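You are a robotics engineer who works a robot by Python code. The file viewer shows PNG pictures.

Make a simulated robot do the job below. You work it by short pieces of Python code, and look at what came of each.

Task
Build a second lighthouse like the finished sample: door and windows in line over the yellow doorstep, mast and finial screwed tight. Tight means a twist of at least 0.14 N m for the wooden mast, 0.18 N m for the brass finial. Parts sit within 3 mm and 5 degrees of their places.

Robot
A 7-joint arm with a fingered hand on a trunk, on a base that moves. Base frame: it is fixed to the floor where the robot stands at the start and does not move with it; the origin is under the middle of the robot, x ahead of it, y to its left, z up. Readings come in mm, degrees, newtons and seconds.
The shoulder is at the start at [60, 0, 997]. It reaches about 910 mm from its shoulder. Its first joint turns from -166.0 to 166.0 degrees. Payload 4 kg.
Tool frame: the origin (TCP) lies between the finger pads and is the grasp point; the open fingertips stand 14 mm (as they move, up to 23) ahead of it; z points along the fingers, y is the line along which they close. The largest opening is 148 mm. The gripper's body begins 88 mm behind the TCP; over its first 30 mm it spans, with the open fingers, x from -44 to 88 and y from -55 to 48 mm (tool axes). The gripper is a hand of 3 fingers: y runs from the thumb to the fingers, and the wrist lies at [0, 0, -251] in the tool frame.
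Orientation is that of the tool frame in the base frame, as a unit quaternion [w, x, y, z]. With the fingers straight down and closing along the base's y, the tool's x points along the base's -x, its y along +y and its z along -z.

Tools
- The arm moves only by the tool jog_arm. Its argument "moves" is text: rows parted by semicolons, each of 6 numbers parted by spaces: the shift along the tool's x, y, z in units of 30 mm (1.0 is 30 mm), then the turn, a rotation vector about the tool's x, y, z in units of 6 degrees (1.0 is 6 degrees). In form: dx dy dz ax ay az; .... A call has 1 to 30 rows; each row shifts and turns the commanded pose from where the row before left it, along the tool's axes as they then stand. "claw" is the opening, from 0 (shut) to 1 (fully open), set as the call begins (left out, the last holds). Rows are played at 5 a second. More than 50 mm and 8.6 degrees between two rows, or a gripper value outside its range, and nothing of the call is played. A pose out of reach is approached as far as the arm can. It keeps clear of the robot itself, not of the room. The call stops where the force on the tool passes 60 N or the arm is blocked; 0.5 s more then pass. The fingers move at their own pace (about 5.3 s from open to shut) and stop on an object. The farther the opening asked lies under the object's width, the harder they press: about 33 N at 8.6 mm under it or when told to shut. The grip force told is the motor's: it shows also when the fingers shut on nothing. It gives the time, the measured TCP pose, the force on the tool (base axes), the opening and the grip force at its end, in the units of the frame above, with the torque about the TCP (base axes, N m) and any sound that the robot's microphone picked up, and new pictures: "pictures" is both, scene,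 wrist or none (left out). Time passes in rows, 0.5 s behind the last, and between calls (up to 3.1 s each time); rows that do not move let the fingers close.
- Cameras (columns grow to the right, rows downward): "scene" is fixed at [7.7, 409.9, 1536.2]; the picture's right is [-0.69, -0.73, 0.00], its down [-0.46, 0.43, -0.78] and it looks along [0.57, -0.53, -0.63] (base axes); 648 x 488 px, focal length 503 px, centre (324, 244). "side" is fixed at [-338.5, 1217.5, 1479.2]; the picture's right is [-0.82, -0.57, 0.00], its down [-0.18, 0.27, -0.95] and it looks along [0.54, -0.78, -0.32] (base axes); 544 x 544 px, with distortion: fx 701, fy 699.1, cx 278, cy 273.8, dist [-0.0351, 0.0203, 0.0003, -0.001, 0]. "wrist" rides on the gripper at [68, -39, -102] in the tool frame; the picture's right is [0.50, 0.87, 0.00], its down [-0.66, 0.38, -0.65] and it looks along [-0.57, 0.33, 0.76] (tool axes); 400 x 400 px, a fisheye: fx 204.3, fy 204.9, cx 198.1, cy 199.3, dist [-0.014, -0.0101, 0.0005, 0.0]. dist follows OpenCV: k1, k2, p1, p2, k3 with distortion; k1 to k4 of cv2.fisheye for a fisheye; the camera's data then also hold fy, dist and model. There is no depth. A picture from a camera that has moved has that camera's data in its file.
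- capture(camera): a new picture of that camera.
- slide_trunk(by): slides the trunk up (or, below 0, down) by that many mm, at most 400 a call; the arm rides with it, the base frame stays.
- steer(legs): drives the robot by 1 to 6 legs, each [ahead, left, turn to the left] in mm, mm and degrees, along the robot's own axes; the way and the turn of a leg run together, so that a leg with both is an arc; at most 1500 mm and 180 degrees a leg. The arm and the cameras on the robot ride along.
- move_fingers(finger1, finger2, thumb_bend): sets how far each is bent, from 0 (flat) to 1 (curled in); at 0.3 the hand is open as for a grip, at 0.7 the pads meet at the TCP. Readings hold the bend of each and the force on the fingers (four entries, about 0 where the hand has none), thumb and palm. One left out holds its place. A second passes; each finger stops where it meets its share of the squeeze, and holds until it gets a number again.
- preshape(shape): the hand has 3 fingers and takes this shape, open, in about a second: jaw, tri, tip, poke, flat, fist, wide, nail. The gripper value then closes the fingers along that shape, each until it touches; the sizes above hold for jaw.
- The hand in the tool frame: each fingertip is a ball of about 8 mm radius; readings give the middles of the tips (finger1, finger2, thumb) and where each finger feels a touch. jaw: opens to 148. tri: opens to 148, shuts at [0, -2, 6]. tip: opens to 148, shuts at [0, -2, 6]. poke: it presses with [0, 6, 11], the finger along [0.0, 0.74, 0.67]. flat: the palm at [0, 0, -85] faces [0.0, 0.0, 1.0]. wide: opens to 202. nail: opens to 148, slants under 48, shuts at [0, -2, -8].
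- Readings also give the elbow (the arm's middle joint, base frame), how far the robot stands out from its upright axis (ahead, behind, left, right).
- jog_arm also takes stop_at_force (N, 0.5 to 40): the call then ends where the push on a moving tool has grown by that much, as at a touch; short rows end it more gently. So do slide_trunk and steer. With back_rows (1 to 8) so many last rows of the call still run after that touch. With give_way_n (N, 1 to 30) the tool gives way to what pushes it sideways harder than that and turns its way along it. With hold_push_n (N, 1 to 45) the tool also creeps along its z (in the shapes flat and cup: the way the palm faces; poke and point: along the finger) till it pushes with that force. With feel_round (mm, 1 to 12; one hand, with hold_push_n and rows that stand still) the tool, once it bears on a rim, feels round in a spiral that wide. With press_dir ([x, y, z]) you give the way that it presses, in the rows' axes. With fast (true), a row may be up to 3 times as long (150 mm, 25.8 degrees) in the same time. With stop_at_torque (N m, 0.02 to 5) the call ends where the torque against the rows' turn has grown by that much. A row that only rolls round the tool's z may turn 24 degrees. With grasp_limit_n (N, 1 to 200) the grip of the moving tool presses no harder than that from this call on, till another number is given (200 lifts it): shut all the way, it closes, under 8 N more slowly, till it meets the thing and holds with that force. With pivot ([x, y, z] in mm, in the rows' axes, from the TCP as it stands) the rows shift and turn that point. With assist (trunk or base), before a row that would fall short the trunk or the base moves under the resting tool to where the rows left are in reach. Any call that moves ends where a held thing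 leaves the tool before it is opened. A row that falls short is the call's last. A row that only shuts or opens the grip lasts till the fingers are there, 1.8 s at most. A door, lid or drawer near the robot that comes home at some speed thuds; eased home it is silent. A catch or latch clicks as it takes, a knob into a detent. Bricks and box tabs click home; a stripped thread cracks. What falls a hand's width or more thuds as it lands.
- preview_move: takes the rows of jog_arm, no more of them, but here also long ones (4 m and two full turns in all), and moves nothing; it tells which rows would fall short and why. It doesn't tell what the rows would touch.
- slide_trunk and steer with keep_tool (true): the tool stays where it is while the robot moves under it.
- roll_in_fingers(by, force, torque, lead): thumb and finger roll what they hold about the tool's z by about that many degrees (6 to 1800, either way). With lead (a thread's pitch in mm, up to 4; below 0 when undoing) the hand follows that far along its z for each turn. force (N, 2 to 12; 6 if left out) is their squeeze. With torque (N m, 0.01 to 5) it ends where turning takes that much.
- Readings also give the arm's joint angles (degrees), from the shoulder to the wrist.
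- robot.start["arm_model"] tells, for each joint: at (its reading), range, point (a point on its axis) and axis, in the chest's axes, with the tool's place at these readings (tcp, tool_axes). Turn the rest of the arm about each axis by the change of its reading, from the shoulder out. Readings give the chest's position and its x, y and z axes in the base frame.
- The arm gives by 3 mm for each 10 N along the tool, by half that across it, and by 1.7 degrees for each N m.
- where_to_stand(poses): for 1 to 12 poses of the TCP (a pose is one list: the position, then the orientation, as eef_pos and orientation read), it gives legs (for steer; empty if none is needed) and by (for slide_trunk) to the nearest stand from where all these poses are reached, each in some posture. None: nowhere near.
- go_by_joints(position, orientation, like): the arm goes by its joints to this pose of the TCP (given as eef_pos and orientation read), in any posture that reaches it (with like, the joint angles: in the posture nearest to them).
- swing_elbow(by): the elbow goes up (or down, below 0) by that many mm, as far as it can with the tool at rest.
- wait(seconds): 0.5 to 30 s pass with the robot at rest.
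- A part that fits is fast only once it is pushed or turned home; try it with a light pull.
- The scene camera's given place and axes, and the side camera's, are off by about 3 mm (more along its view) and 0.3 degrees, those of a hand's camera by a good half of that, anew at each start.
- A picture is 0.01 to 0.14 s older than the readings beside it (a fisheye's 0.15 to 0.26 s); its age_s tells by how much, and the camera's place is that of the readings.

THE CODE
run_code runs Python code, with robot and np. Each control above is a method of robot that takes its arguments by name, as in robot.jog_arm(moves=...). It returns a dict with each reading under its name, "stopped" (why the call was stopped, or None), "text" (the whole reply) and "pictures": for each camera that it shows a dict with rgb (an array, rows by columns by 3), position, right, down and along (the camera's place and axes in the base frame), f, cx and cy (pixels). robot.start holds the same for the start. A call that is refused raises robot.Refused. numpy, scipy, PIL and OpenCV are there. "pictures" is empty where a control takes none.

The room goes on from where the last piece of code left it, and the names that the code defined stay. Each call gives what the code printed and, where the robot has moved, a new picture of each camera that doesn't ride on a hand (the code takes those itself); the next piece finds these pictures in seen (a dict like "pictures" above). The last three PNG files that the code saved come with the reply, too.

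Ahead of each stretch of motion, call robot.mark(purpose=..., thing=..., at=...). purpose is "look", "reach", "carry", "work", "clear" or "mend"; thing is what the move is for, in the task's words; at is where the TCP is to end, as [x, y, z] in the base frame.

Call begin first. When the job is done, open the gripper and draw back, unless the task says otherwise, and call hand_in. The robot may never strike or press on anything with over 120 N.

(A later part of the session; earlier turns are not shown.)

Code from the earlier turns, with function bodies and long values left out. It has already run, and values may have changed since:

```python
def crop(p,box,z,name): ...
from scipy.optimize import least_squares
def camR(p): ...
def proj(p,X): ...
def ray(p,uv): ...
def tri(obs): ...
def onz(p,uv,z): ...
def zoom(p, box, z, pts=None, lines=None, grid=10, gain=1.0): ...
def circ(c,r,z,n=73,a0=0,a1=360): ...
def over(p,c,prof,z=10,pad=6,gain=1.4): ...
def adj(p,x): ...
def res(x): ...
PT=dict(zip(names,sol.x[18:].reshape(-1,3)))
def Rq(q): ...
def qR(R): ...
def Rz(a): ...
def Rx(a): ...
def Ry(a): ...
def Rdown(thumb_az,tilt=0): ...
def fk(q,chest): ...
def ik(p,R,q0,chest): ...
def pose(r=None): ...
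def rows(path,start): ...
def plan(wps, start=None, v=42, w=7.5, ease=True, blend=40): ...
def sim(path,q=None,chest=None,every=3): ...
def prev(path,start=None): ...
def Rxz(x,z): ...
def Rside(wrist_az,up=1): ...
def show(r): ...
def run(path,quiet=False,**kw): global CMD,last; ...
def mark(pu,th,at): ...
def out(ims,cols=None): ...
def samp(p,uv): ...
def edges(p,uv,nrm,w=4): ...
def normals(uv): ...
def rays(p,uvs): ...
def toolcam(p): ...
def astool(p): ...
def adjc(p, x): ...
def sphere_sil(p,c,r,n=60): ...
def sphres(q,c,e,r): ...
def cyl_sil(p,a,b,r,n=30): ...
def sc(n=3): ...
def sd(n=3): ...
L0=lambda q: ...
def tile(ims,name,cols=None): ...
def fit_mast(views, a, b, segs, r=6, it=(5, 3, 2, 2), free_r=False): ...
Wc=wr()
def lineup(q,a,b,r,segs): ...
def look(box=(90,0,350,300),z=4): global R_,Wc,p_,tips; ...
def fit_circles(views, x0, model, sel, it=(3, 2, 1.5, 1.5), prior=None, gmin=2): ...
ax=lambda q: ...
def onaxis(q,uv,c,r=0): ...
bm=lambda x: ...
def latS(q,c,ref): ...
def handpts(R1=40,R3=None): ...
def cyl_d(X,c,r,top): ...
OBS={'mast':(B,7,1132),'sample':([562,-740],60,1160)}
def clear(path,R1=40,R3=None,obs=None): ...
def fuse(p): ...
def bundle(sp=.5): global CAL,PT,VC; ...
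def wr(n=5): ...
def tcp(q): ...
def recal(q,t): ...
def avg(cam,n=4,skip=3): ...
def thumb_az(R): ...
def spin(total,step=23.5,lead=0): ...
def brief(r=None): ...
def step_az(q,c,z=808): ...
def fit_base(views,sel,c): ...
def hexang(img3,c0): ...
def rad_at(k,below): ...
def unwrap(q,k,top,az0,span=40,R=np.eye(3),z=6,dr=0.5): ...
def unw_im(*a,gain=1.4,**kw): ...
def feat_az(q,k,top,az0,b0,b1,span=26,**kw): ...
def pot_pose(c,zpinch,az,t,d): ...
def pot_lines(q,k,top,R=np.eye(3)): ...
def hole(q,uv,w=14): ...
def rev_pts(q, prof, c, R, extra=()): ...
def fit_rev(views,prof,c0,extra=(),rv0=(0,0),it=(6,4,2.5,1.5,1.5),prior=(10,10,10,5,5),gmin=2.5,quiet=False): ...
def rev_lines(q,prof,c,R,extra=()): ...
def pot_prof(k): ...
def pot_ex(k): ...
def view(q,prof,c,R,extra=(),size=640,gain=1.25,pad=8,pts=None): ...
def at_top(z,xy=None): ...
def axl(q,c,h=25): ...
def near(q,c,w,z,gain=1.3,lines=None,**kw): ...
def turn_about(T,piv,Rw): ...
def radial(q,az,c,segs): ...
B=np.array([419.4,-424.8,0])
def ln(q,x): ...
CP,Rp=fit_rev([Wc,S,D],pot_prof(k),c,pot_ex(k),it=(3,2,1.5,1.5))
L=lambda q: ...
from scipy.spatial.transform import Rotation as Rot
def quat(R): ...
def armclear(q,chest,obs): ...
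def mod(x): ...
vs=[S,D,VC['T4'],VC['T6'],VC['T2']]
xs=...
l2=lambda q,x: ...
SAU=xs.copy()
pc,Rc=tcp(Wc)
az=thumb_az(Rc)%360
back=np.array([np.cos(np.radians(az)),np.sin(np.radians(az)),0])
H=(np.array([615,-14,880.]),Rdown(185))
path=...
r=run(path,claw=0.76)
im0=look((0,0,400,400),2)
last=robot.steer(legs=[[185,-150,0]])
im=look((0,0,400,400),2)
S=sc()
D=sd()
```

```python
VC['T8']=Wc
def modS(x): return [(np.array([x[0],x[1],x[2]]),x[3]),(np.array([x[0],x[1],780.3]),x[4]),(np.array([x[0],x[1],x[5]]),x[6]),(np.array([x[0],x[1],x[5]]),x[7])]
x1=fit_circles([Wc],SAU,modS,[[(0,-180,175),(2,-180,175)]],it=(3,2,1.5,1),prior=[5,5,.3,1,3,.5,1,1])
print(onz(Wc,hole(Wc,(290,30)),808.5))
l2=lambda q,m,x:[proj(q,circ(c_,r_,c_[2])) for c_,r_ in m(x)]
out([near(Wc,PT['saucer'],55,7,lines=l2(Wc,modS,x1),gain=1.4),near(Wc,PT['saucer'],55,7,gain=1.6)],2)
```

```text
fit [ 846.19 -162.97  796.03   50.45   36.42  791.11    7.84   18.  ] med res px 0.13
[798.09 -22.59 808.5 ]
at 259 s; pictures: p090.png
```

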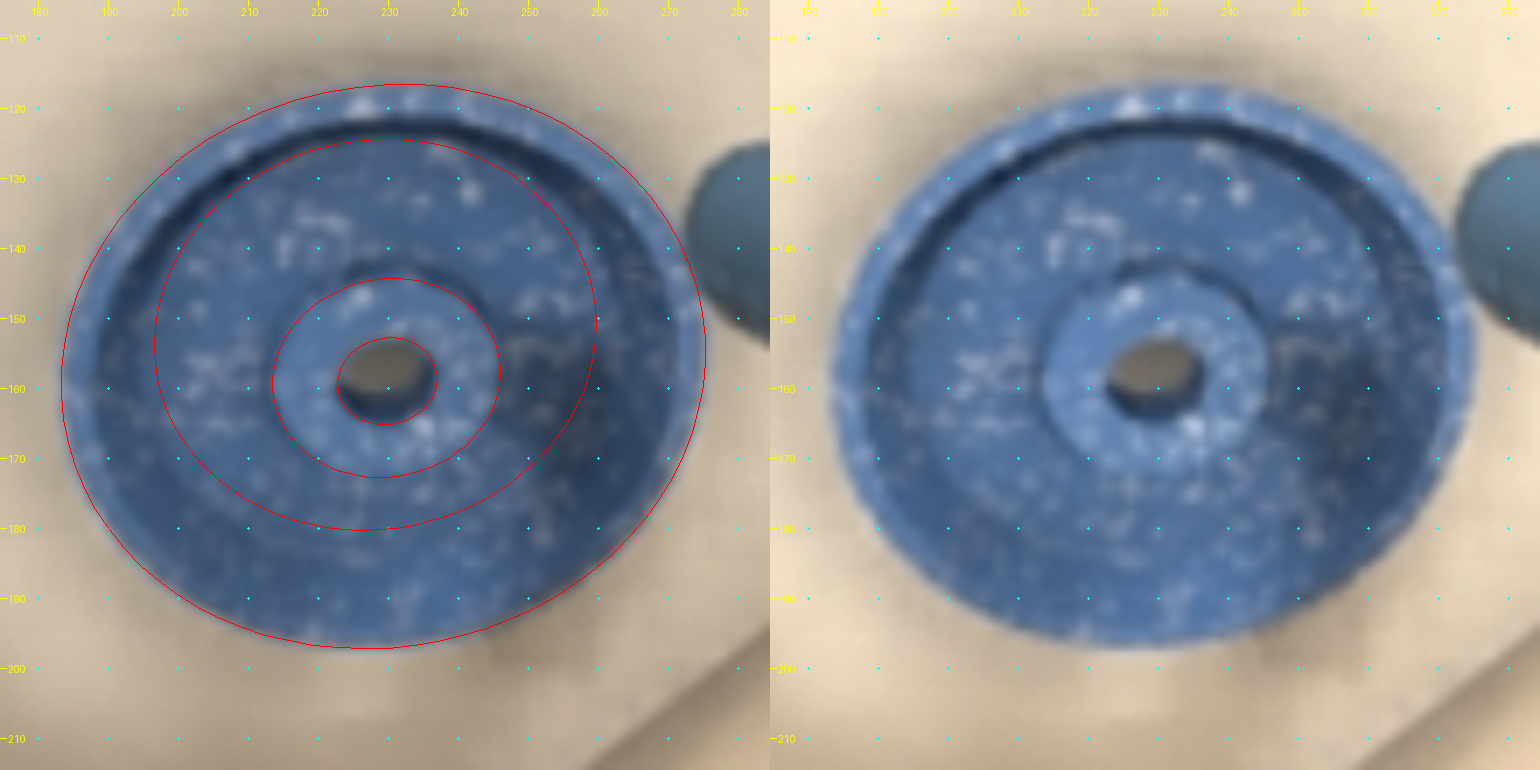

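```python
SAU=x1.copy();SAU[3]=50
pc,Rc=tcp(Wc);CMD=(pc,Rc)
Rg=Rdown(185);c0=np.r_[SAU[:2],0]
H=(c0+[0,0,818],Rg)
mark('reach','blue saucer',c0+[0,0,797.5])
path=plan([(c0+[-6,0,845],Rg),H],v=24)
run(path+[H])
im=look((0,0,400,400),2);pc,Rc=tcp(Wc)
x1=fit_circles([Wc],SAU,modS,[[(0,-45,45),(0,80,160),(0,200,280),(2,-180,175)]],it=(3,2,1.5,1),prior=[5,5,2,.3,3,1,.5,1])
print(pc,(np.r_[x1[:3]]-pc)@Rc)
out([im,near(Wc,PT['saucer'],85,4,lines=l2(Wc,modS,x1),gain=1.4)],2)
```

```text
t 260.3 stop: None | pos [ 848.7 -162.7  816.9] dcmd [ 2.5  0.3 -1.1] rot err [ 0.25 -0.07  0.11]
   ft_force [0.7, -0.4, 0.5];   torque [0.01, -0.01, 0.01];   opening 110.5;   finger_force 0.0;   bend [0.4, 0.4, 0.41];   finger forces [0.1, 0.0, 0.0, 0.1, 0.0, 0.0];   fingertips [[55.1, 32.5, 5.6], [-55.9, 32.4, 6.8], [-0.2, -64.2, 6.1]];   joint angles [-11.3, 70.6, -26.5, 61.2, 31.3, 54.5, -22.4];   joints allow a turn about the tool's z of [210.0, -180.0];   chest position [187.1, -146.5, 1149.8];
fit [ 848.48 -162.83  795.46   49.81   36.42  790.48    7.82   18.  ] med res px 0.09
[ 848.1  -162.98  817.84] [ 0.07  0.35 22.38]
at 260 s; pictures: scene, side, p091.png
```

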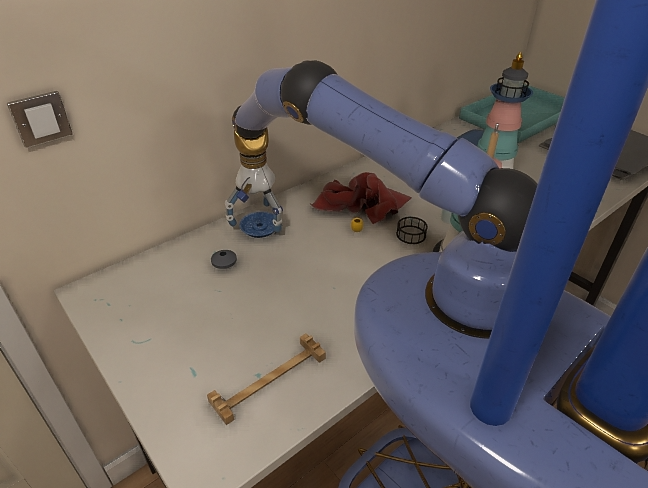

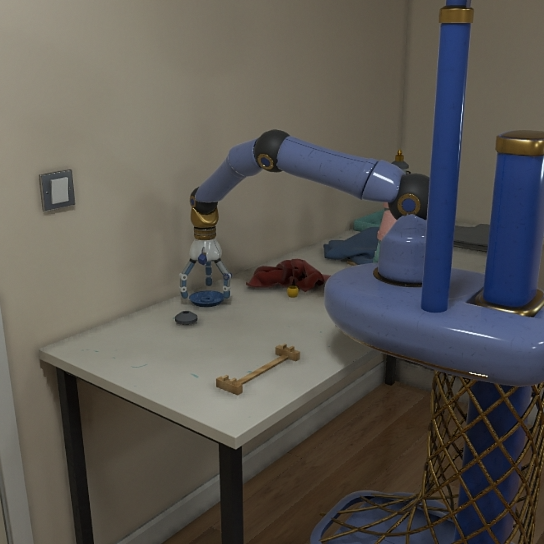

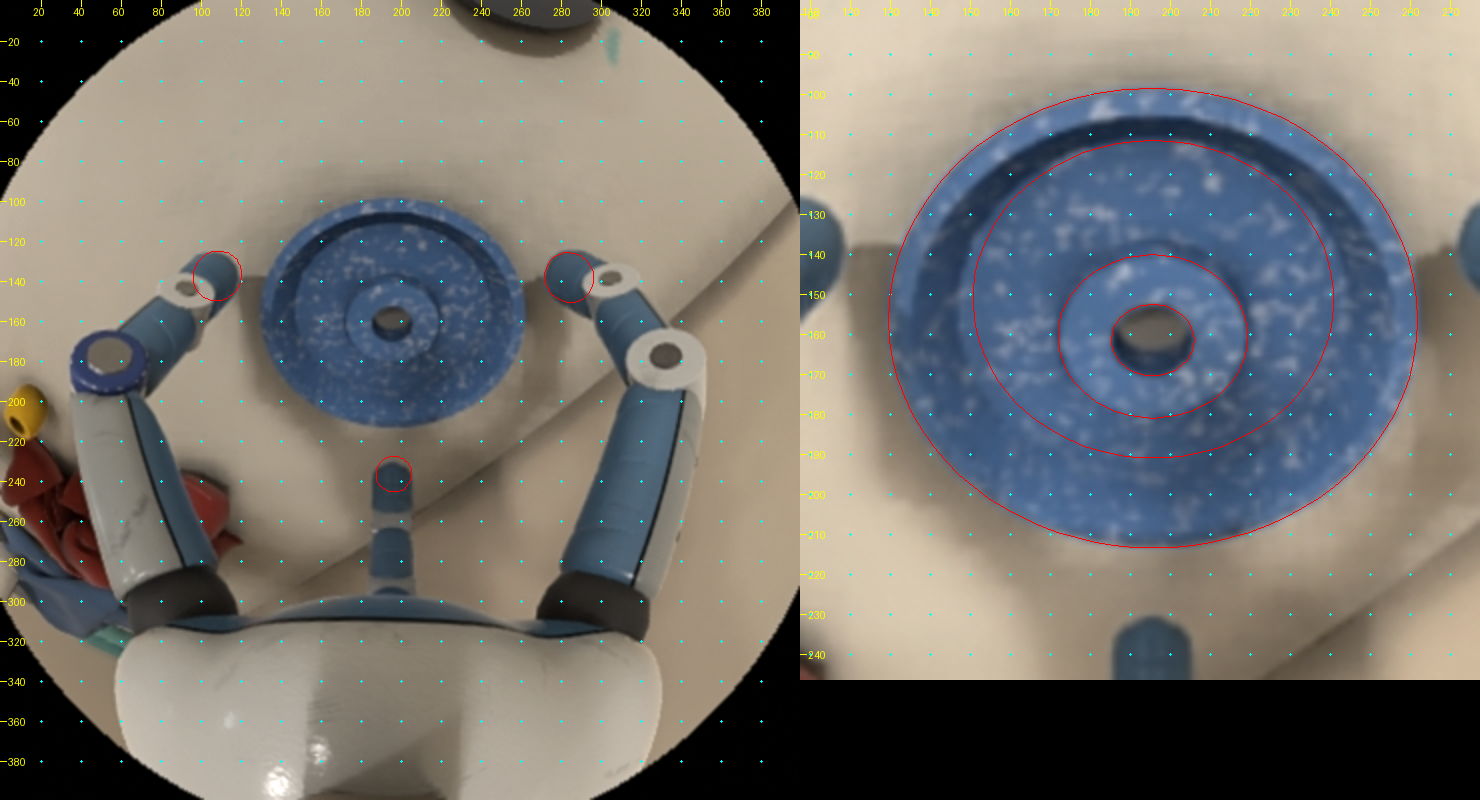

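```python
p,R=CMD;G=(p+[0,0,-21],R)
run(plan([G],v=10),quiet=True)
print(pose()[0],last['ft_force'])
run([G]*6,claw=0.55,grasp_limit_n=10)
im=look((0,0,400,400),2);pc,Rc=tcp(Wc)
x1=fit_circles([Wc],x1,modS,[[(0,-40,40),(0,85,160),(0,200,275),(2,-180,175)]],it=(3,2,1.5,1),prior=[5,5,2,.1,3,2,.5,1])
print(pc,(np.r_[x1[:3]]-pc)@Rc)
out([im,near(Wc,PT['saucer'],95,4,lines=l2(Wc,modS,x1),gain=1.4)],2)
```

```text
[ 845.9 -163.1  794. ] [0.0, 0.2, 0.9]
t 264.2 stop: None | pos [ 845.9 -163.1  793.9] dcmd [-0.3 -0.1 -3.1] rot err [ 0.25 -0.07  0.11]
   ft_force [0.0, -0.5, 0.7];   mean force [0.17, 0.15, 0.08];   torque [0.02, 0.04, 0.01];   opening 83.1;   finger_force 8.2;   bend [0.5, 0.49, 0.45];   finger forces [5.5, 6.8, 0.0, 0.0, 10.2, 0.1];   fingertips [[38.5, 21.4, 6.2], [-40.4, 23.1, 5.6], [-0.2, -53.2, 5.7]];   touch [[34.4, 20.9, 3.6], [-37.4, 20.2, 1.3], [-0.2, -50.4, 0.0]];   joint angles [-10.9, 73.0, -25.8, 60.3, 31.5, 52.8, -22.4];   joints allow a turn about the tool's z of [210.0, -180.0];   chest position [187.2, -146.5, 1149.8];
fit [ 847.34 -161.27  799.54   49.84   36.42  792.77    7.43   18.  ] med res px 0.22
[ 846.35 -162.54  794.97] [ 1.19  1.1  -4.57]
at 264 s; pictures: scene, side, p092.png
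```

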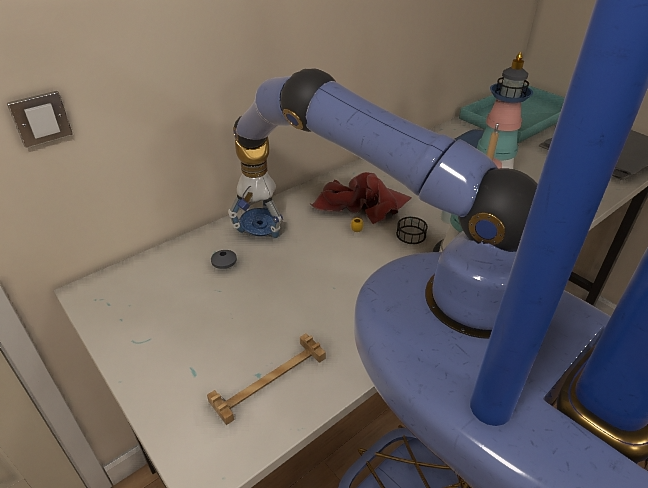

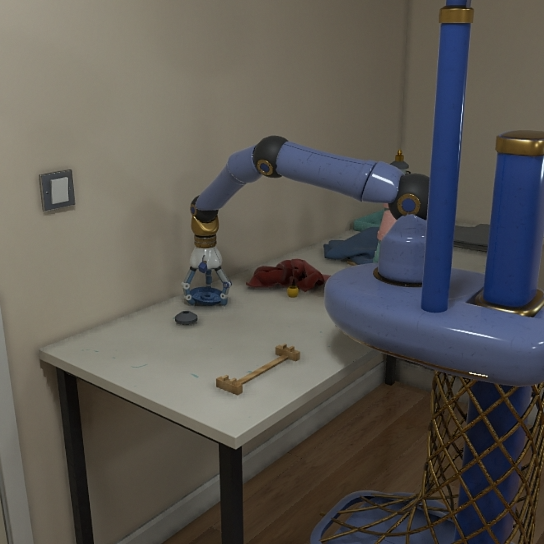

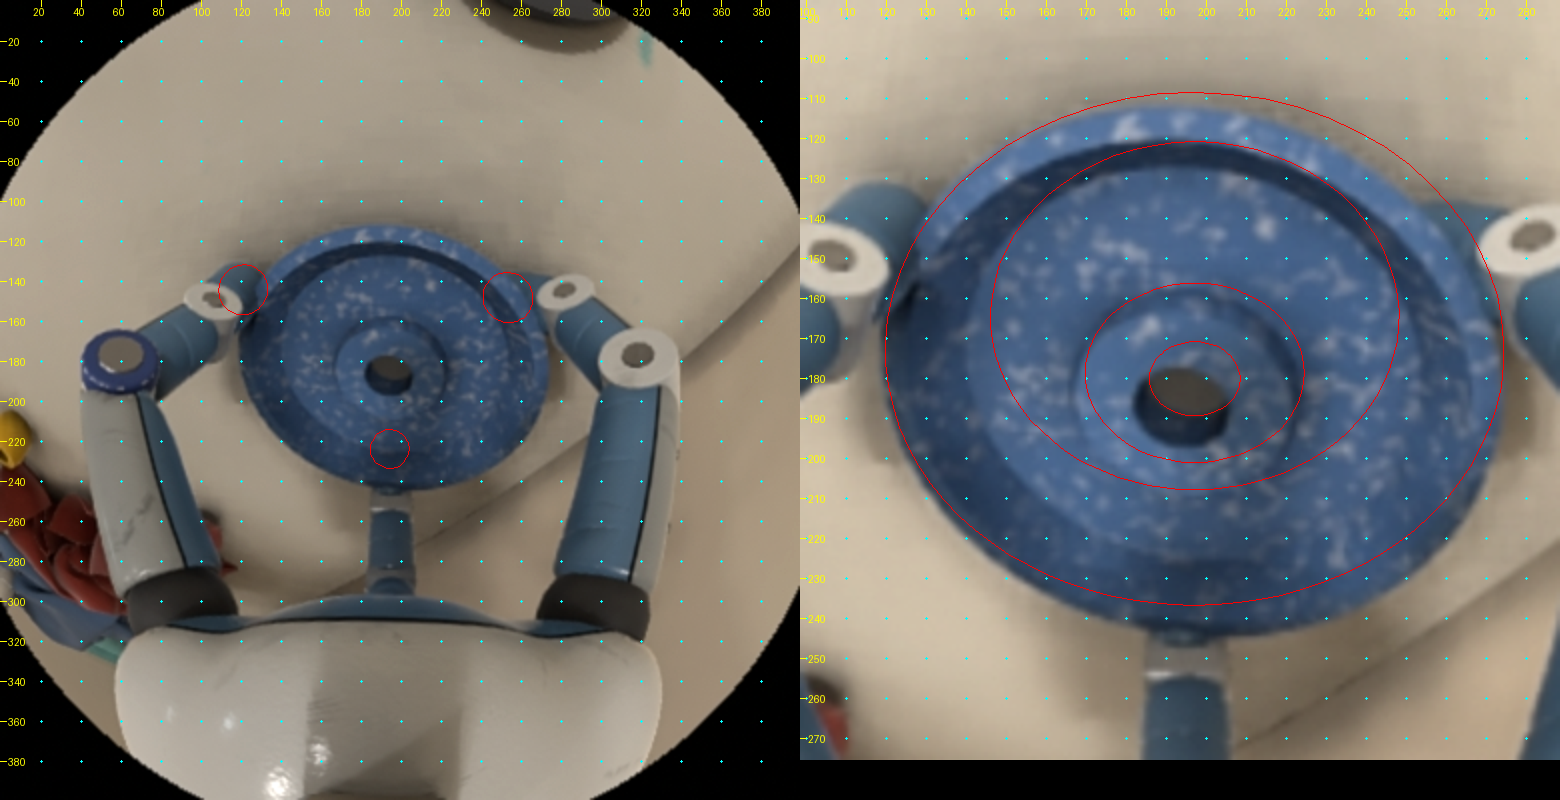

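```python
def rings_pts(q,rings,c,R):
    o=(q['position']-c)@R;az=np.degrees(np.arctan2(o[1],o[0]))
    return [circ([0,0],r,z,max(4,int((a1-a0)/5)),az+a0,az+a1) for r,z,a0,a1 in rings]
def fit_rings(views,rings,c0,rv0=(0,0),it=(5,3,2,1.5,1),prior=(10,10,10,10,10),gmin=2):
    x0=np.r_[c0,rv0].astype(float);x=x0.copy();RR=lambda x:Rot.from_rotvec(np.radians([x[3],x[4],0])).as_matrix()
    for w in it:
        E=[]
        for q,rg in zip(views,rings):
            fe=q.get('model')=='fisheye'
            for L in rings_pts(q,rg,x[:3],RR(x)):
                uv=proj(q,L@RR(x).T+x[:3]);n=normals(uv);e,g,_=edges(q,uv,n,w if fe else min(w,1.5));kk=g>gmin
                if kk.any():E.append((q,L[kk],e[kk],n[kk]))
        def res(x): return np.r_[np.concatenate([((proj(q,L@RR(x).T+x[:3])-e)*n).sum(1)/.4 for q,L,e,n in E]),(x-x0)/prior]
        def loss(z):
            rho=np.array([np.log1p(z),1/(1+z),-1/(1+z)**2]);rho[:,-5:]=[z[-5:],np.ones(5),np.zeros(5)];return rho
        s=least_squares(res,x,loss=loss);x=s.x
    print('pose',x,'n',len(s.fun),'med px %.2f'%(.4*np.median(np.abs(s.fun))));return x[:3],RR(x)
def rview(q,rings,c,R,size=700,gain=1.4,pad=10):
    L=[proj(q,circ([0,0],r,z)@R.T+c) for r,z in rings];A=np.vstack(L);box=(int(A[:,0].min()-pad),int(A[:,1].min()-pad),int(A[:,0].max()+pad),int(A[:,1].max()+pad))
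    return zoom(q,box,max(1,size//max(box[2]-box[0],box[3]-box[1])),lines=L,gain=gain,grid=10)
# saucer frame: origin at the centre of its foot
SR=[(49.8,15.3,-40,40),(49.8,15.3,85,165),(49.8,15.3,195,280),(7.8,10.3,-180,175)];SV=[(49.8,15.3),(7.8,10.3),(18,10.3),(7.8,0)]
# start from hand-picked points
pts=[(195,112),(240,125),(150,123),(274,180),(262,218),(230,240),(170,240),(135,213),(119,172)]
def r0(x):
    R=Rot.from_rotvec(np.radians([x[3],x[4],0])).as_matrix();uv=proj(Wc,circ([0,0],49.8,15.3,2000)@R.T+x[:3])
    return np.r_[[np.linalg.norm(uv-p,axis=1).min() for p in pts],proj(Wc,x[:3]+R[:,2]*10.3)[0]-[193.7,187]]
s=least_squares(r0,[846,-163,785,0,-6],diff_step=1e-4);print(s.x)
c,Rp=fit_rings([Wc],[SR],s.x[:3],s.x[3:])
out([rview(q,SV,c,Rp,size=640) for q in (Wc,sc(),sd())],3)
print((c-pc)@Rc,Rp[:,2]@Rc)
```

```text
[ 848.51 -163.83  787.28    0.12   -7.84]
pose [ 848.04 -163.57  788.17    1.81   -8.25] n 124 med px 0.09
[-1.19  1.58  6.8 ] [-0.02 -0.14 -0.99]
at 264 s; pictures: p093.png
```

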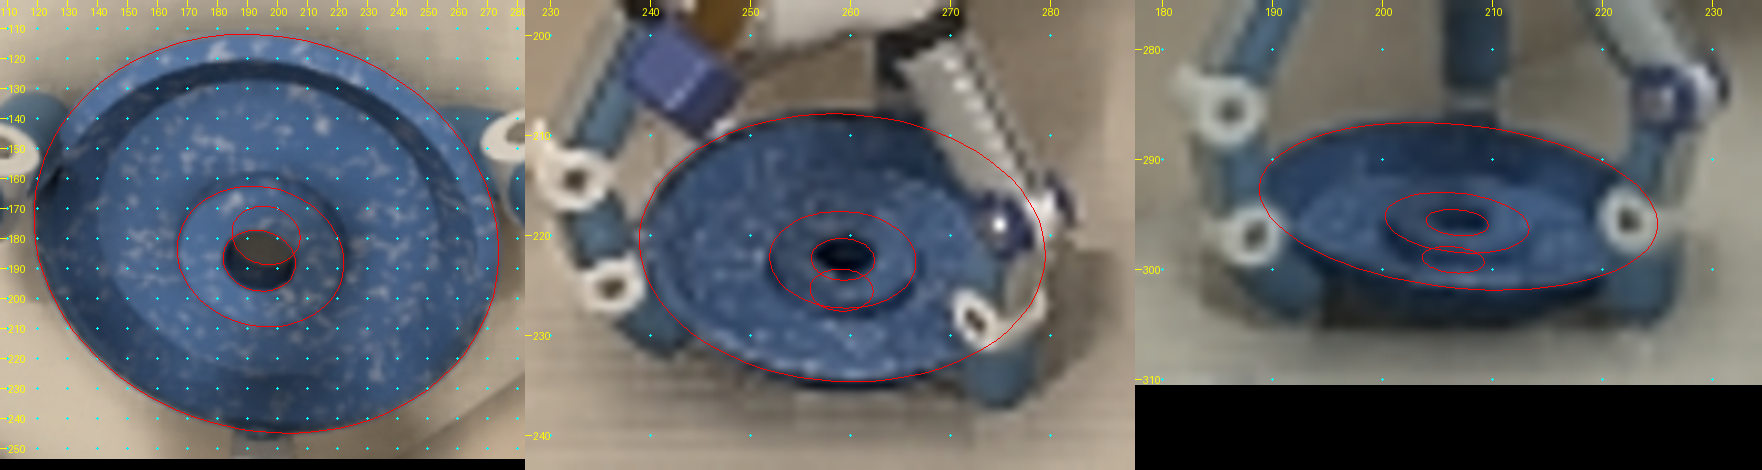

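```python
ct=(c-pc)@Rc; at_=Rp[:,2]@Rc
def level(R,a):
    v=R@a;ax=np.cross(v,[0,0,1.]);return Rot.from_rotvec(ax/np.linalg.norm(ax)*np.arccos(v[2]/np.linalg.norm(v))).as_matrix()@R
CMD=(pc,Rc)
Rh=level(Rc,at_);xy=np.array([419.8,-424.6])
Hh=at_top(1146,xy)
path=plan([(pc+[-5,0,70],Rc),((640,-280,1080),Rh),(Hh[0]+[75,50,22],Rh),Hh],v=40)
print(len(path));sim(path,every=5);clear(path,48,53,obs={'mast':OBS['mast'],'pink':OBS['pink'],'sample':OBS['sample']})
mark('carry','blue saucer',at_top(1044.5,xy)[0])
run(path+[Hh,Hh])
im=look((0,0,400,400),2);S=sc();D=sd();pc,Rc=tcp(Wc)
c,Rp=fit_rings([Wc],[SR],pc+Rc@ct);print((c-pc)@Rc,ct)
out([im,rview(Wc,SV,c,Rp)],2)
```

```text
19
0 [ 845. -163.  808.] [-11.  71. -26.  61.  31.  53. -22.] 0.0 elbow [ 574.  -98. 1226.]
5 [ 759. -210.  953.] [-14.  46. -32.  86.  25.  58. -29.] 0.0 elbow [ 509. -101. 1360.]
10 [ 631. -286. 1084.] [-16.  23. -42. 101.  11.  69. -34.] 0.0 elbow [ 403. -128. 1450.]
15 [ 483. -381. 1169.] [-11.  -0. -51. 109.  -7.  76. -43.] 0.0 elbow [ 275. -170. 1487.]
18 [ 419. -423. 1153.] [ -6.  -3. -56. 114. -10.  72. -52.] 0.0 elbow [ 252. -177. 1487.]
mast min clearance 33 at row 16; pink min clearance 90 at row 18; sample min clearance 200 at row 18; 
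t 268.6 stop: None | pos [ 421.1 -422.9 1156.8] dcmd [2.  0.5 3.9] rot err [0.17 0.06 0.09]
   ft_force [-0.7, 1.0, -1.6];   mean force [-0.07, -0.07, -1.45];   torque [0.02, 0.05, 0.02];   opening 75.1;   finger_force 0.4;   bend [0.52, 0.51, 0.48];   finger forces [1.6, 1.6, 0.0, 0.1, 0.1, 0.0];   fingertips [[36.9, 19.5, 6.1], [-37.5, 21.0, 5.7], [-0.1, -48.6, 6.2]];   touch [[44.1, 25.8, -24.6], [-44.4, 24.6, -23.7], None];   joint angles [-4.4, -2.9, -55.0, 112.9, -10.2, 73.0, -52.2];   joints allow a turn about the tool's z of [220.0, -170.0];   chest position [187.0, -146.6, 1150.0];
pose [ 423.14 -430.63 1142.42   -4.22   -1.77] n 58 med px 0.22
[-7.47  3.19 14.49] [-1.19  1.58  6.8 ]
at 269 s; pictures: scene, side, p094.png
```

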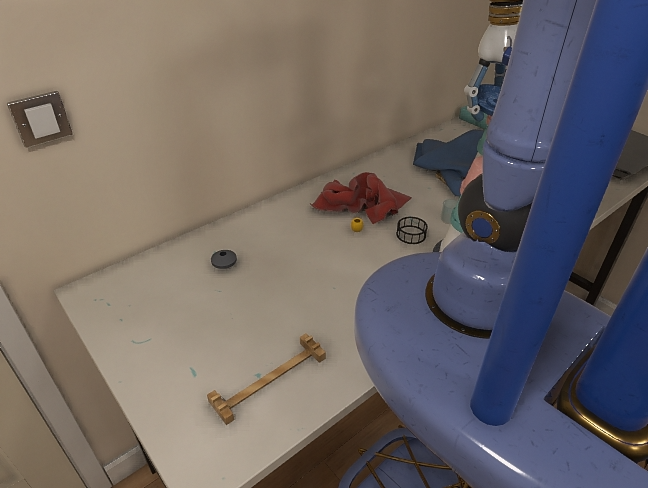

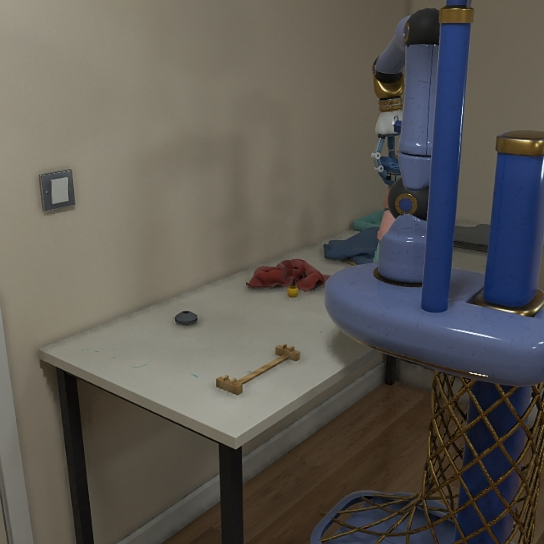

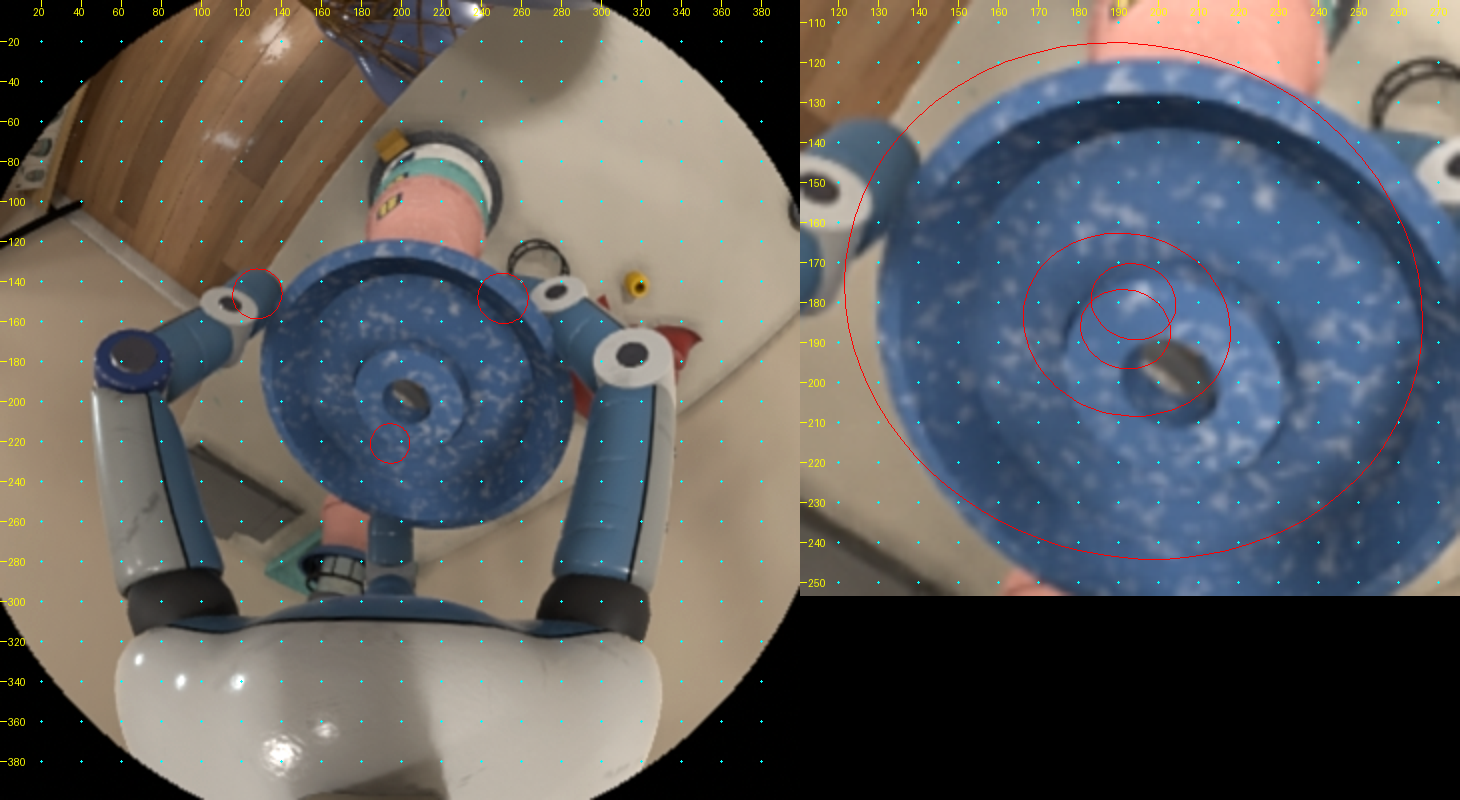

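```python
def init_rings(q,pts,r,z,hole_uv,zh,x0):
    def r0(x):
        R=Rot.from_rotvec(np.radians([x[3],x[4],0])).as_matrix();uv=proj(q,circ([0,0],r,z,4000)@R.T+x[:3])
        return np.r_[[np.linalg.norm(uv-p,axis=1).min() for p in pts],proj(q,x[:3]+R[:,2]*zh)[0]-hole_uv]
    s=least_squares(lambda y:r0(np.array(x0)+y-100),np.full(5,100.),diff_step=1e-3);x=np.array(x0)+s.x-100;print(x,s.fun.round(1));return x
x=init_rings(Wc,[(195,119),(240,128),(150,134),(130,180),(145,225),(175,252),(220,263),(265,250),(286,210)],49.8,15.3,(202.8,199.5),10.3,[425,-423,1162,0,-8])
c,Rp=fit_rings([Wc],[SR],x[:3],x[3:]);print((c-pc)@Rc,Rp[:,2]@Rc)
out([rview(q,SV,c,Rp,size=640) for q in (Wc,S,D)],3)
for t in last['fingertips']+last['touch'][:2]:
    l=(pc+Rc@np.array(t)-c)@Rp;print(np.hypot(*l[:2]).round(1),l[2].round(1),np.degrees(np.arctan2(l[1],l[0])).round())
print(last['text'])
```

```text
[ 431.49 -422.39 1158.86    0.69  -12.51] [1.1 0.7 0.5 0.2 0.1 0.4 0.8 1.  0.5 0.2 0.5]
pose [ 431.72 -423.12 1158.8     0.29  -12.21] n 119 med px 0.12
[-1.    9.93 -3.15] [-0.   -0.35 -0.94]
38.3 -12.0 87.0
37.2 -12.1 -74.0
58.1 11.7 -176.0
50.4 14.5 69.0
48.2 14.1 -59.0
time_s: 268.6
eef_pos: [421.1, -422.9, 1156.8]
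orientation: [-0.044, 0.673, 0.736, -0.058]
ft_force: [-0.7, 1.0, -1.6]
mean force: [-0.07, -0.07, -1.45]
torque: [0.02, 0.05, 0.02]
opening: 75.1
finger_force: 0.4
shape: tip
bend: [0.52, 0.51, 0.48]
finger forces: [1.6, 1.6, 0.0, 0.1, 0.1, 0.0]
fingertips: [[36.9, 19.5, 6.1], [-37.5, 21.0, 5.7], [-0.1, -48.6, 6.2]]
touch: [[44.1, 25.8, -24.6], [-44.4, 24.6, -23.7], -]
joint angles: [-4.4, -2.9, -55.0, 112.9, -10.2, 73.0, -52.2]
elbow: [253.2, -176.1, 1489.0]
joints allow a turn about the tool's z of: [220.0, -170.0]
trunk travel left (down, up): [-585.0, 5.0]
robot x, y, heading: [190.6, -146.3, -0.1]
stands out: [327.0, 329.0, 312.0, 344.0]
chest position: [187.0, -146.6, 1150.0]
chest axes: [[1.0, 0.0016, 0.0], [-0.0016, 1.0, 0.0], [0.0, 0.0, 1.0]]
at 269 s; pictures: p095.png
```

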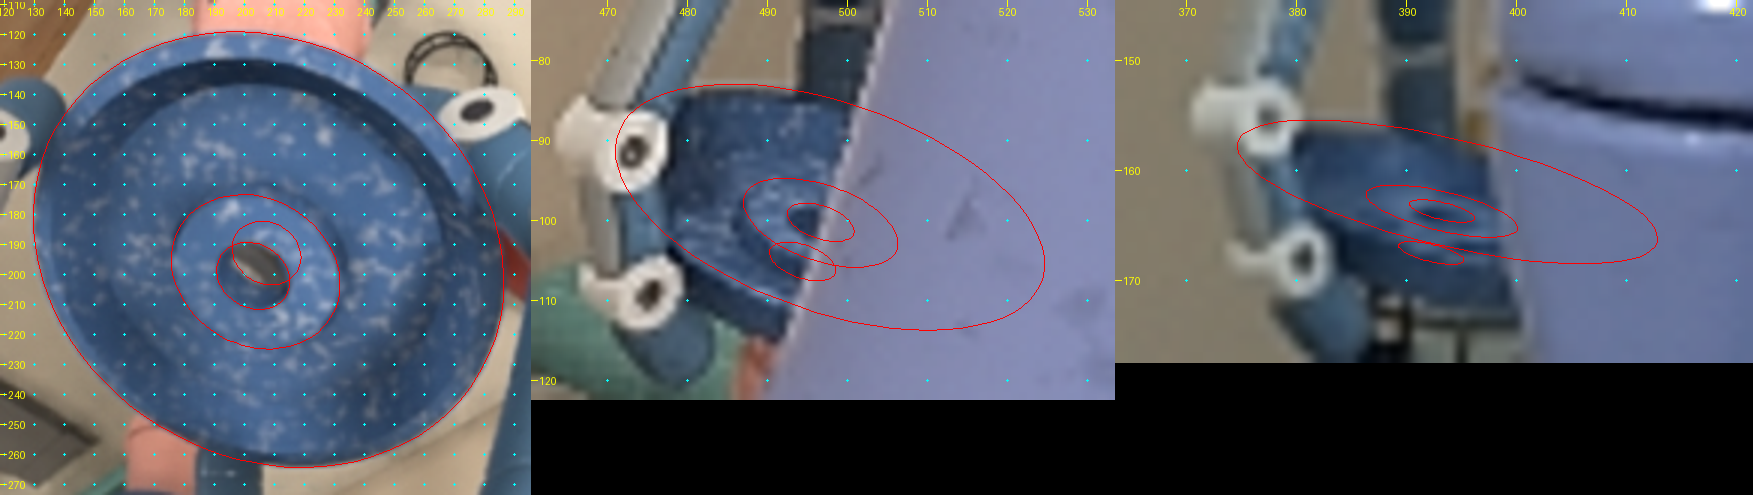

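```python
mark('mend','blue saucer',pose()[0])
last=robot.move_fingers(thumb_bend=0.505);show(last)
im=look((0,0,400,400),2);S=sc();D=sd();pc,Rc=tcp(Wc)
rv=np.degrees(Rot.from_matrix(Rp).as_rotvec())[:2]
c,Rp=fit_rings([Wc],[SR],c,rv,it=(8,6,4,2,1.5,1));print((c-pc)@Rc,Rp[:,2]@Rc)
out([im,rview(Wc,SV,c,Rp)],2)
for t in last['fingertips']+[t for t in last['touch'] if t]:
    l=(pc+Rc@np.array(t)-c)@Rp;print(np.hypot(*l[:2]).round(1),l[2].round(1),np.degrees(np.arctan2(l[1],l[0])).round())
```

```text
t 269.5 stop: None | pos [ 421.3 -422.9 1156.9] dcmd [2.2 0.5 4. ] rot err [ 0.1  -0.02  0.1 ]
   ft_force [0.2, -1.5, -0.8];   mean force [0.07, 0.03, -0.99];   torque [0.03, 0.02, 0.02];   opening 60.3;   finger_force 5.0;   bend [0.51, 0.51, 0.51];   finger forces [2.7, 2.8, 0.0, 0.1, 4.5, 0.1];   fingertips [[36.7, 22.2, 5.6], [-37.1, 22.4, 6.2], [-0.1, -43.6, 5.9]];   touch [[44.3, 27.8, -24.0], [-43.7, 26.1, -24.1], [0.2, -39.1, 3.5]];   joint angles [-4.5, -2.8, -55.0, 112.8, -10.2, 73.0, -52.1];   chest position [187.0, -146.6, 1150.0];
pose [ 433.54 -422.92 1158.55    0.31  -13.25] n 118 med px 0.12
[-0.95 11.57 -3.06] [-0.   -0.37 -0.93]
38.2 -12.0 85.0
36.8 -12.6 -74.0
54.6 11.9 -176.0
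50.7 13.5 69.0
47.7 14.3 -58.0
49.6 12.5 -176.0
at 270 s; pictures: scene, side, p096.png
```

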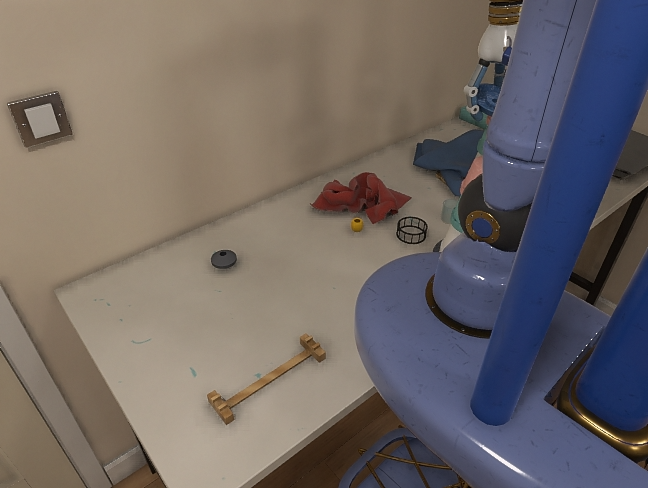

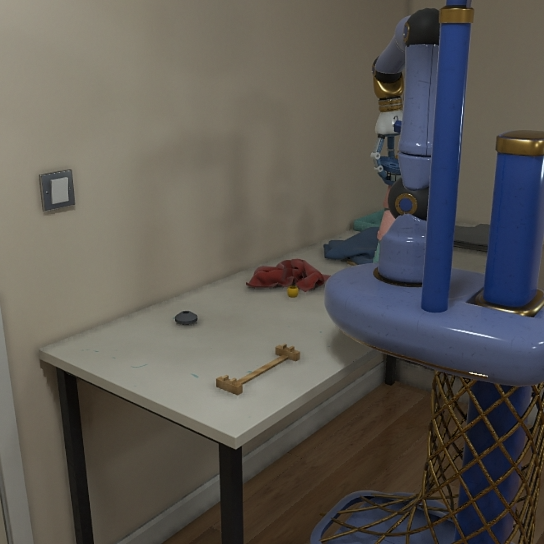

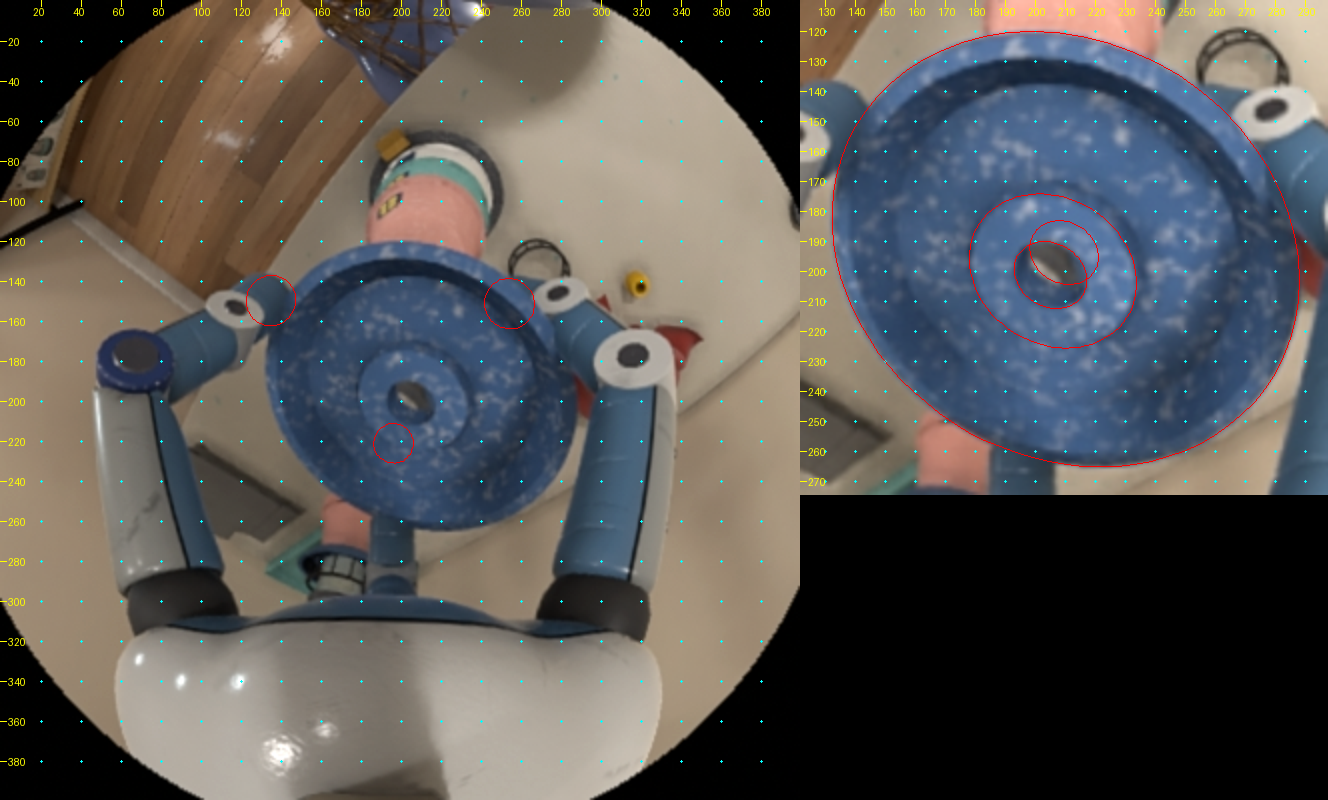

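```python
ct=(c-pc)@Rc; at_=Rp[:,2]@Rc
cc,_=fit_rev([Wc],pot_prof('pink'),CP,(),it=(3,2,1.5),prior=(10,10,.5,.1,.1))
CMD=(pc,Rc);Rh=level(Rc,at_)
Hh=at_top(1138,xy)
path=plan([Hh],v=8,w=3);print(len(path));sim(path,every=9)
mark('carry','blue saucer',at_top(1044.5,xy)[0])
run(path+[Hh,Hh])
im=look((0,0,400,400),2);S=sc();D=sd();pc,Rc=tcp(Wc)
c,Rp=fit_rings([Wc],[SR],pc+Rc@ct);print((c-pc)@Rc,ct)
TR=[(41,972-1044.5,-75,75),(50,896.2-1044.5,-70,70),(60,803-1044.5,-60,60)]
cT,_=fit_rings([Wc],[TR],[420.4,-424.9,1044.5],it=(3,2,1.2),prior=(10,10,.3,.05,.05))
out([im,rview(Wc,SV,c,Rp),rview(Wc,[t[:2] for t in TR],cT,np.eye(3))],3)
```

```text
pose [ 419.42 -422.56 1044.68    0.01   -0.03] n 84 med 0.67
7
0 [ 421. -423. 1156.] [ -5.  -2. -55. 113. -10.  73. -52.] 0.0 elbow [ 257. -176. 1487.]
6 [ 408. -425. 1139.] [ -4.   7. -55. 112. -12.  76. -52.] 0.0 elbow [ 314. -172. 1481.]
t 271.6 stop: None | pos [ 404.7 -426.2 1135.9] dcmd [-3.2 -1.5 -3.5] rot err [-0.05  0.11  0.05]
   ft_force [0.2, 0.5, -0.7];   mean force [-0.11, -0.11, -0.76];   torque [-0.03, 0.0, 0.01];   opening 60.3;   finger_force 4.9;   bend [0.51, 0.51, 0.52];   finger forces [2.4, 2.9, 0.0, 0.0, 4.5, 0.0];   fingertips [[36.7, 22.2, 5.6], [-38.7, 22.8, 5.9], [-0.1, -43.6, 5.9]];   touch [[43.8, 25.2, -23.6], [-44.6, 25.6, -24.0], [-0.4, -39.1, 2.3]];   joint angles [-7.1, 8.0, -58.8, 112.2, -11.7, 75.7, -53.1];   joints allow a turn about the tool's z of [300.0, -120.0];   chest position [186.9, -146.7, 1149.9];
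pose [ 418.39 -425.21 1135.17   -0.     -1.02] n 118 med px 0.14
[-1.1  13.26 -3.2 ] [-0.95 11.57 -3.06]
pose [ 418.96 -423.6  1044.53   -0.01   -0.01] n 79 med px 0.17
at 272 s; pictures: scene, side, p097.png
```

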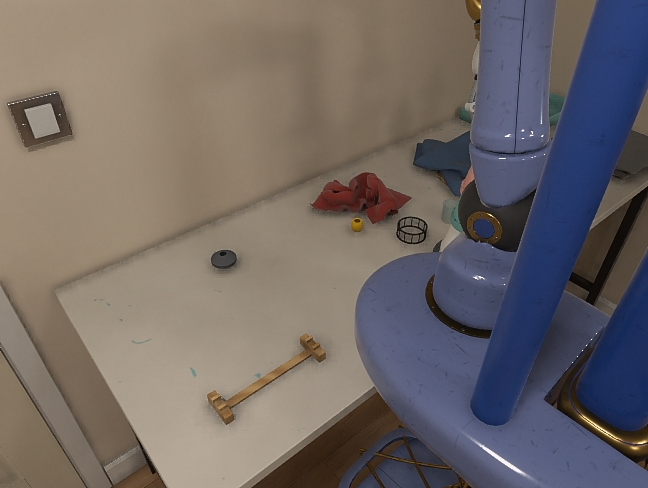

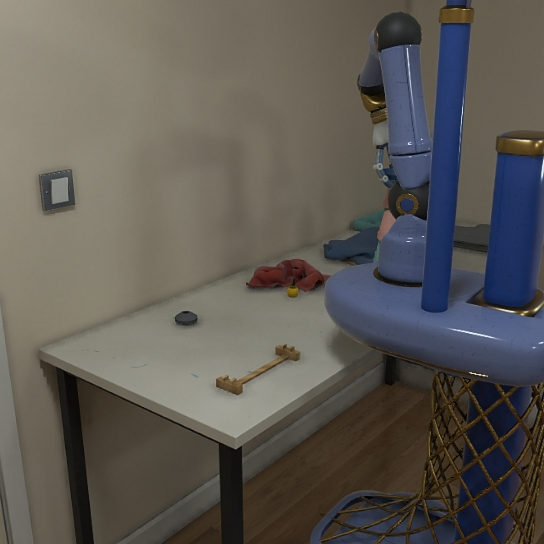

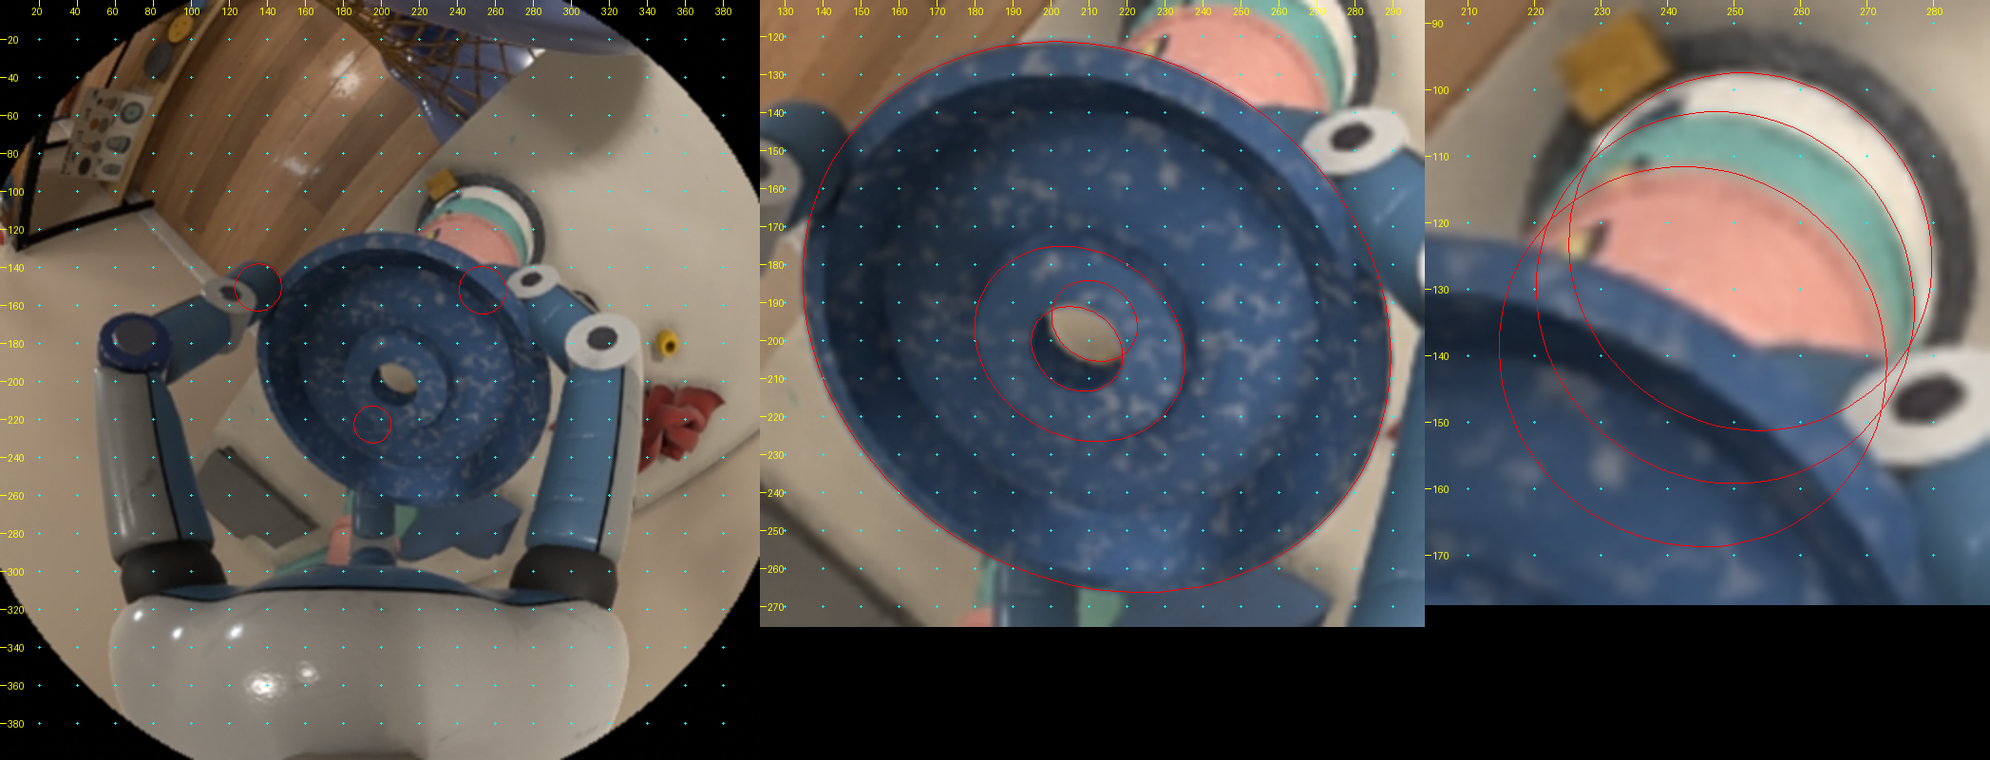

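```python
ct=(c-pc)@Rc
T=turn_about(CMD,c,Rot.from_rotvec(np.radians([0,1.2,0])).as_matrix())
path=[(T[0]+[0.2,1.2,-z],T[1]) for z in (4,9,14,18,21)]
run(path+[path[-1]],stop_at_force=3)
im=look((0,0,400,400),2);pc,Rc=tcp(Wc)
c,Rp=fit_rings([Wc],[SR],pc+Rc@ct);print((c-pc)@Rc,ct)
cT,_=fit_rings([Wc],[TR],[420.4,-424.9,1044.5],it=(3,2,1.2),prior=(10,10,.3,.05,.05))
tp=np.r_[c[:2],1126.7]
out([im,near(Wc,c+[0,0,10],28,14,gain=1.6,lines=[proj(Wc,circ(c,7.8,c[2]+10.3)),proj(Wc,circ(c,3,1126.7)),proj(Wc,np.array([c,tp]))])],2)
```

```text
t 273.0 stop: None | pos [ 406.4 -425.1 1117. ] dcmd [-1.8 -1.6 -1.6] rot err [-0.2   0.14 -0.01]
   ft_force [-0.2, 0.4, -0.3];   torque [-0.03, -0.02, -0.02];   opening 59.9;   finger_force 4.2;   bend [0.51, 0.51, 0.52];   finger forces [2.4, 2.9, 0.0, 0.0, 4.3, 0.0];   fingertips [[36.7, 22.2, 5.6], [-38.7, 22.8, 5.9], [-0.1, -43.6, 5.9]];   touch [[43.9, 25.9, -23.5], [-44.6, 27.4, -24.7], [0.0, -37.2, 2.6]];   joint angles [-5.8, 11.4, -57.9, 114.0, -10.0, 72.6, -53.7];   joints allow a turn about the tool's z of [300.0, -120.0];   chest position [187.2, -146.7, 1149.9];
pose [ 420.46 -425.12 1115.25   -0.04    0.19] n 111 med px 0.14
[-1.05 13.27 -3.25] [-1.1  13.26 -3.2 ]
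pose [ 420.   -424.79 1044.48   -0.03    0.  ] n 77 med px 0.22
at 273 s; pictures: scene, side, p098.png
```

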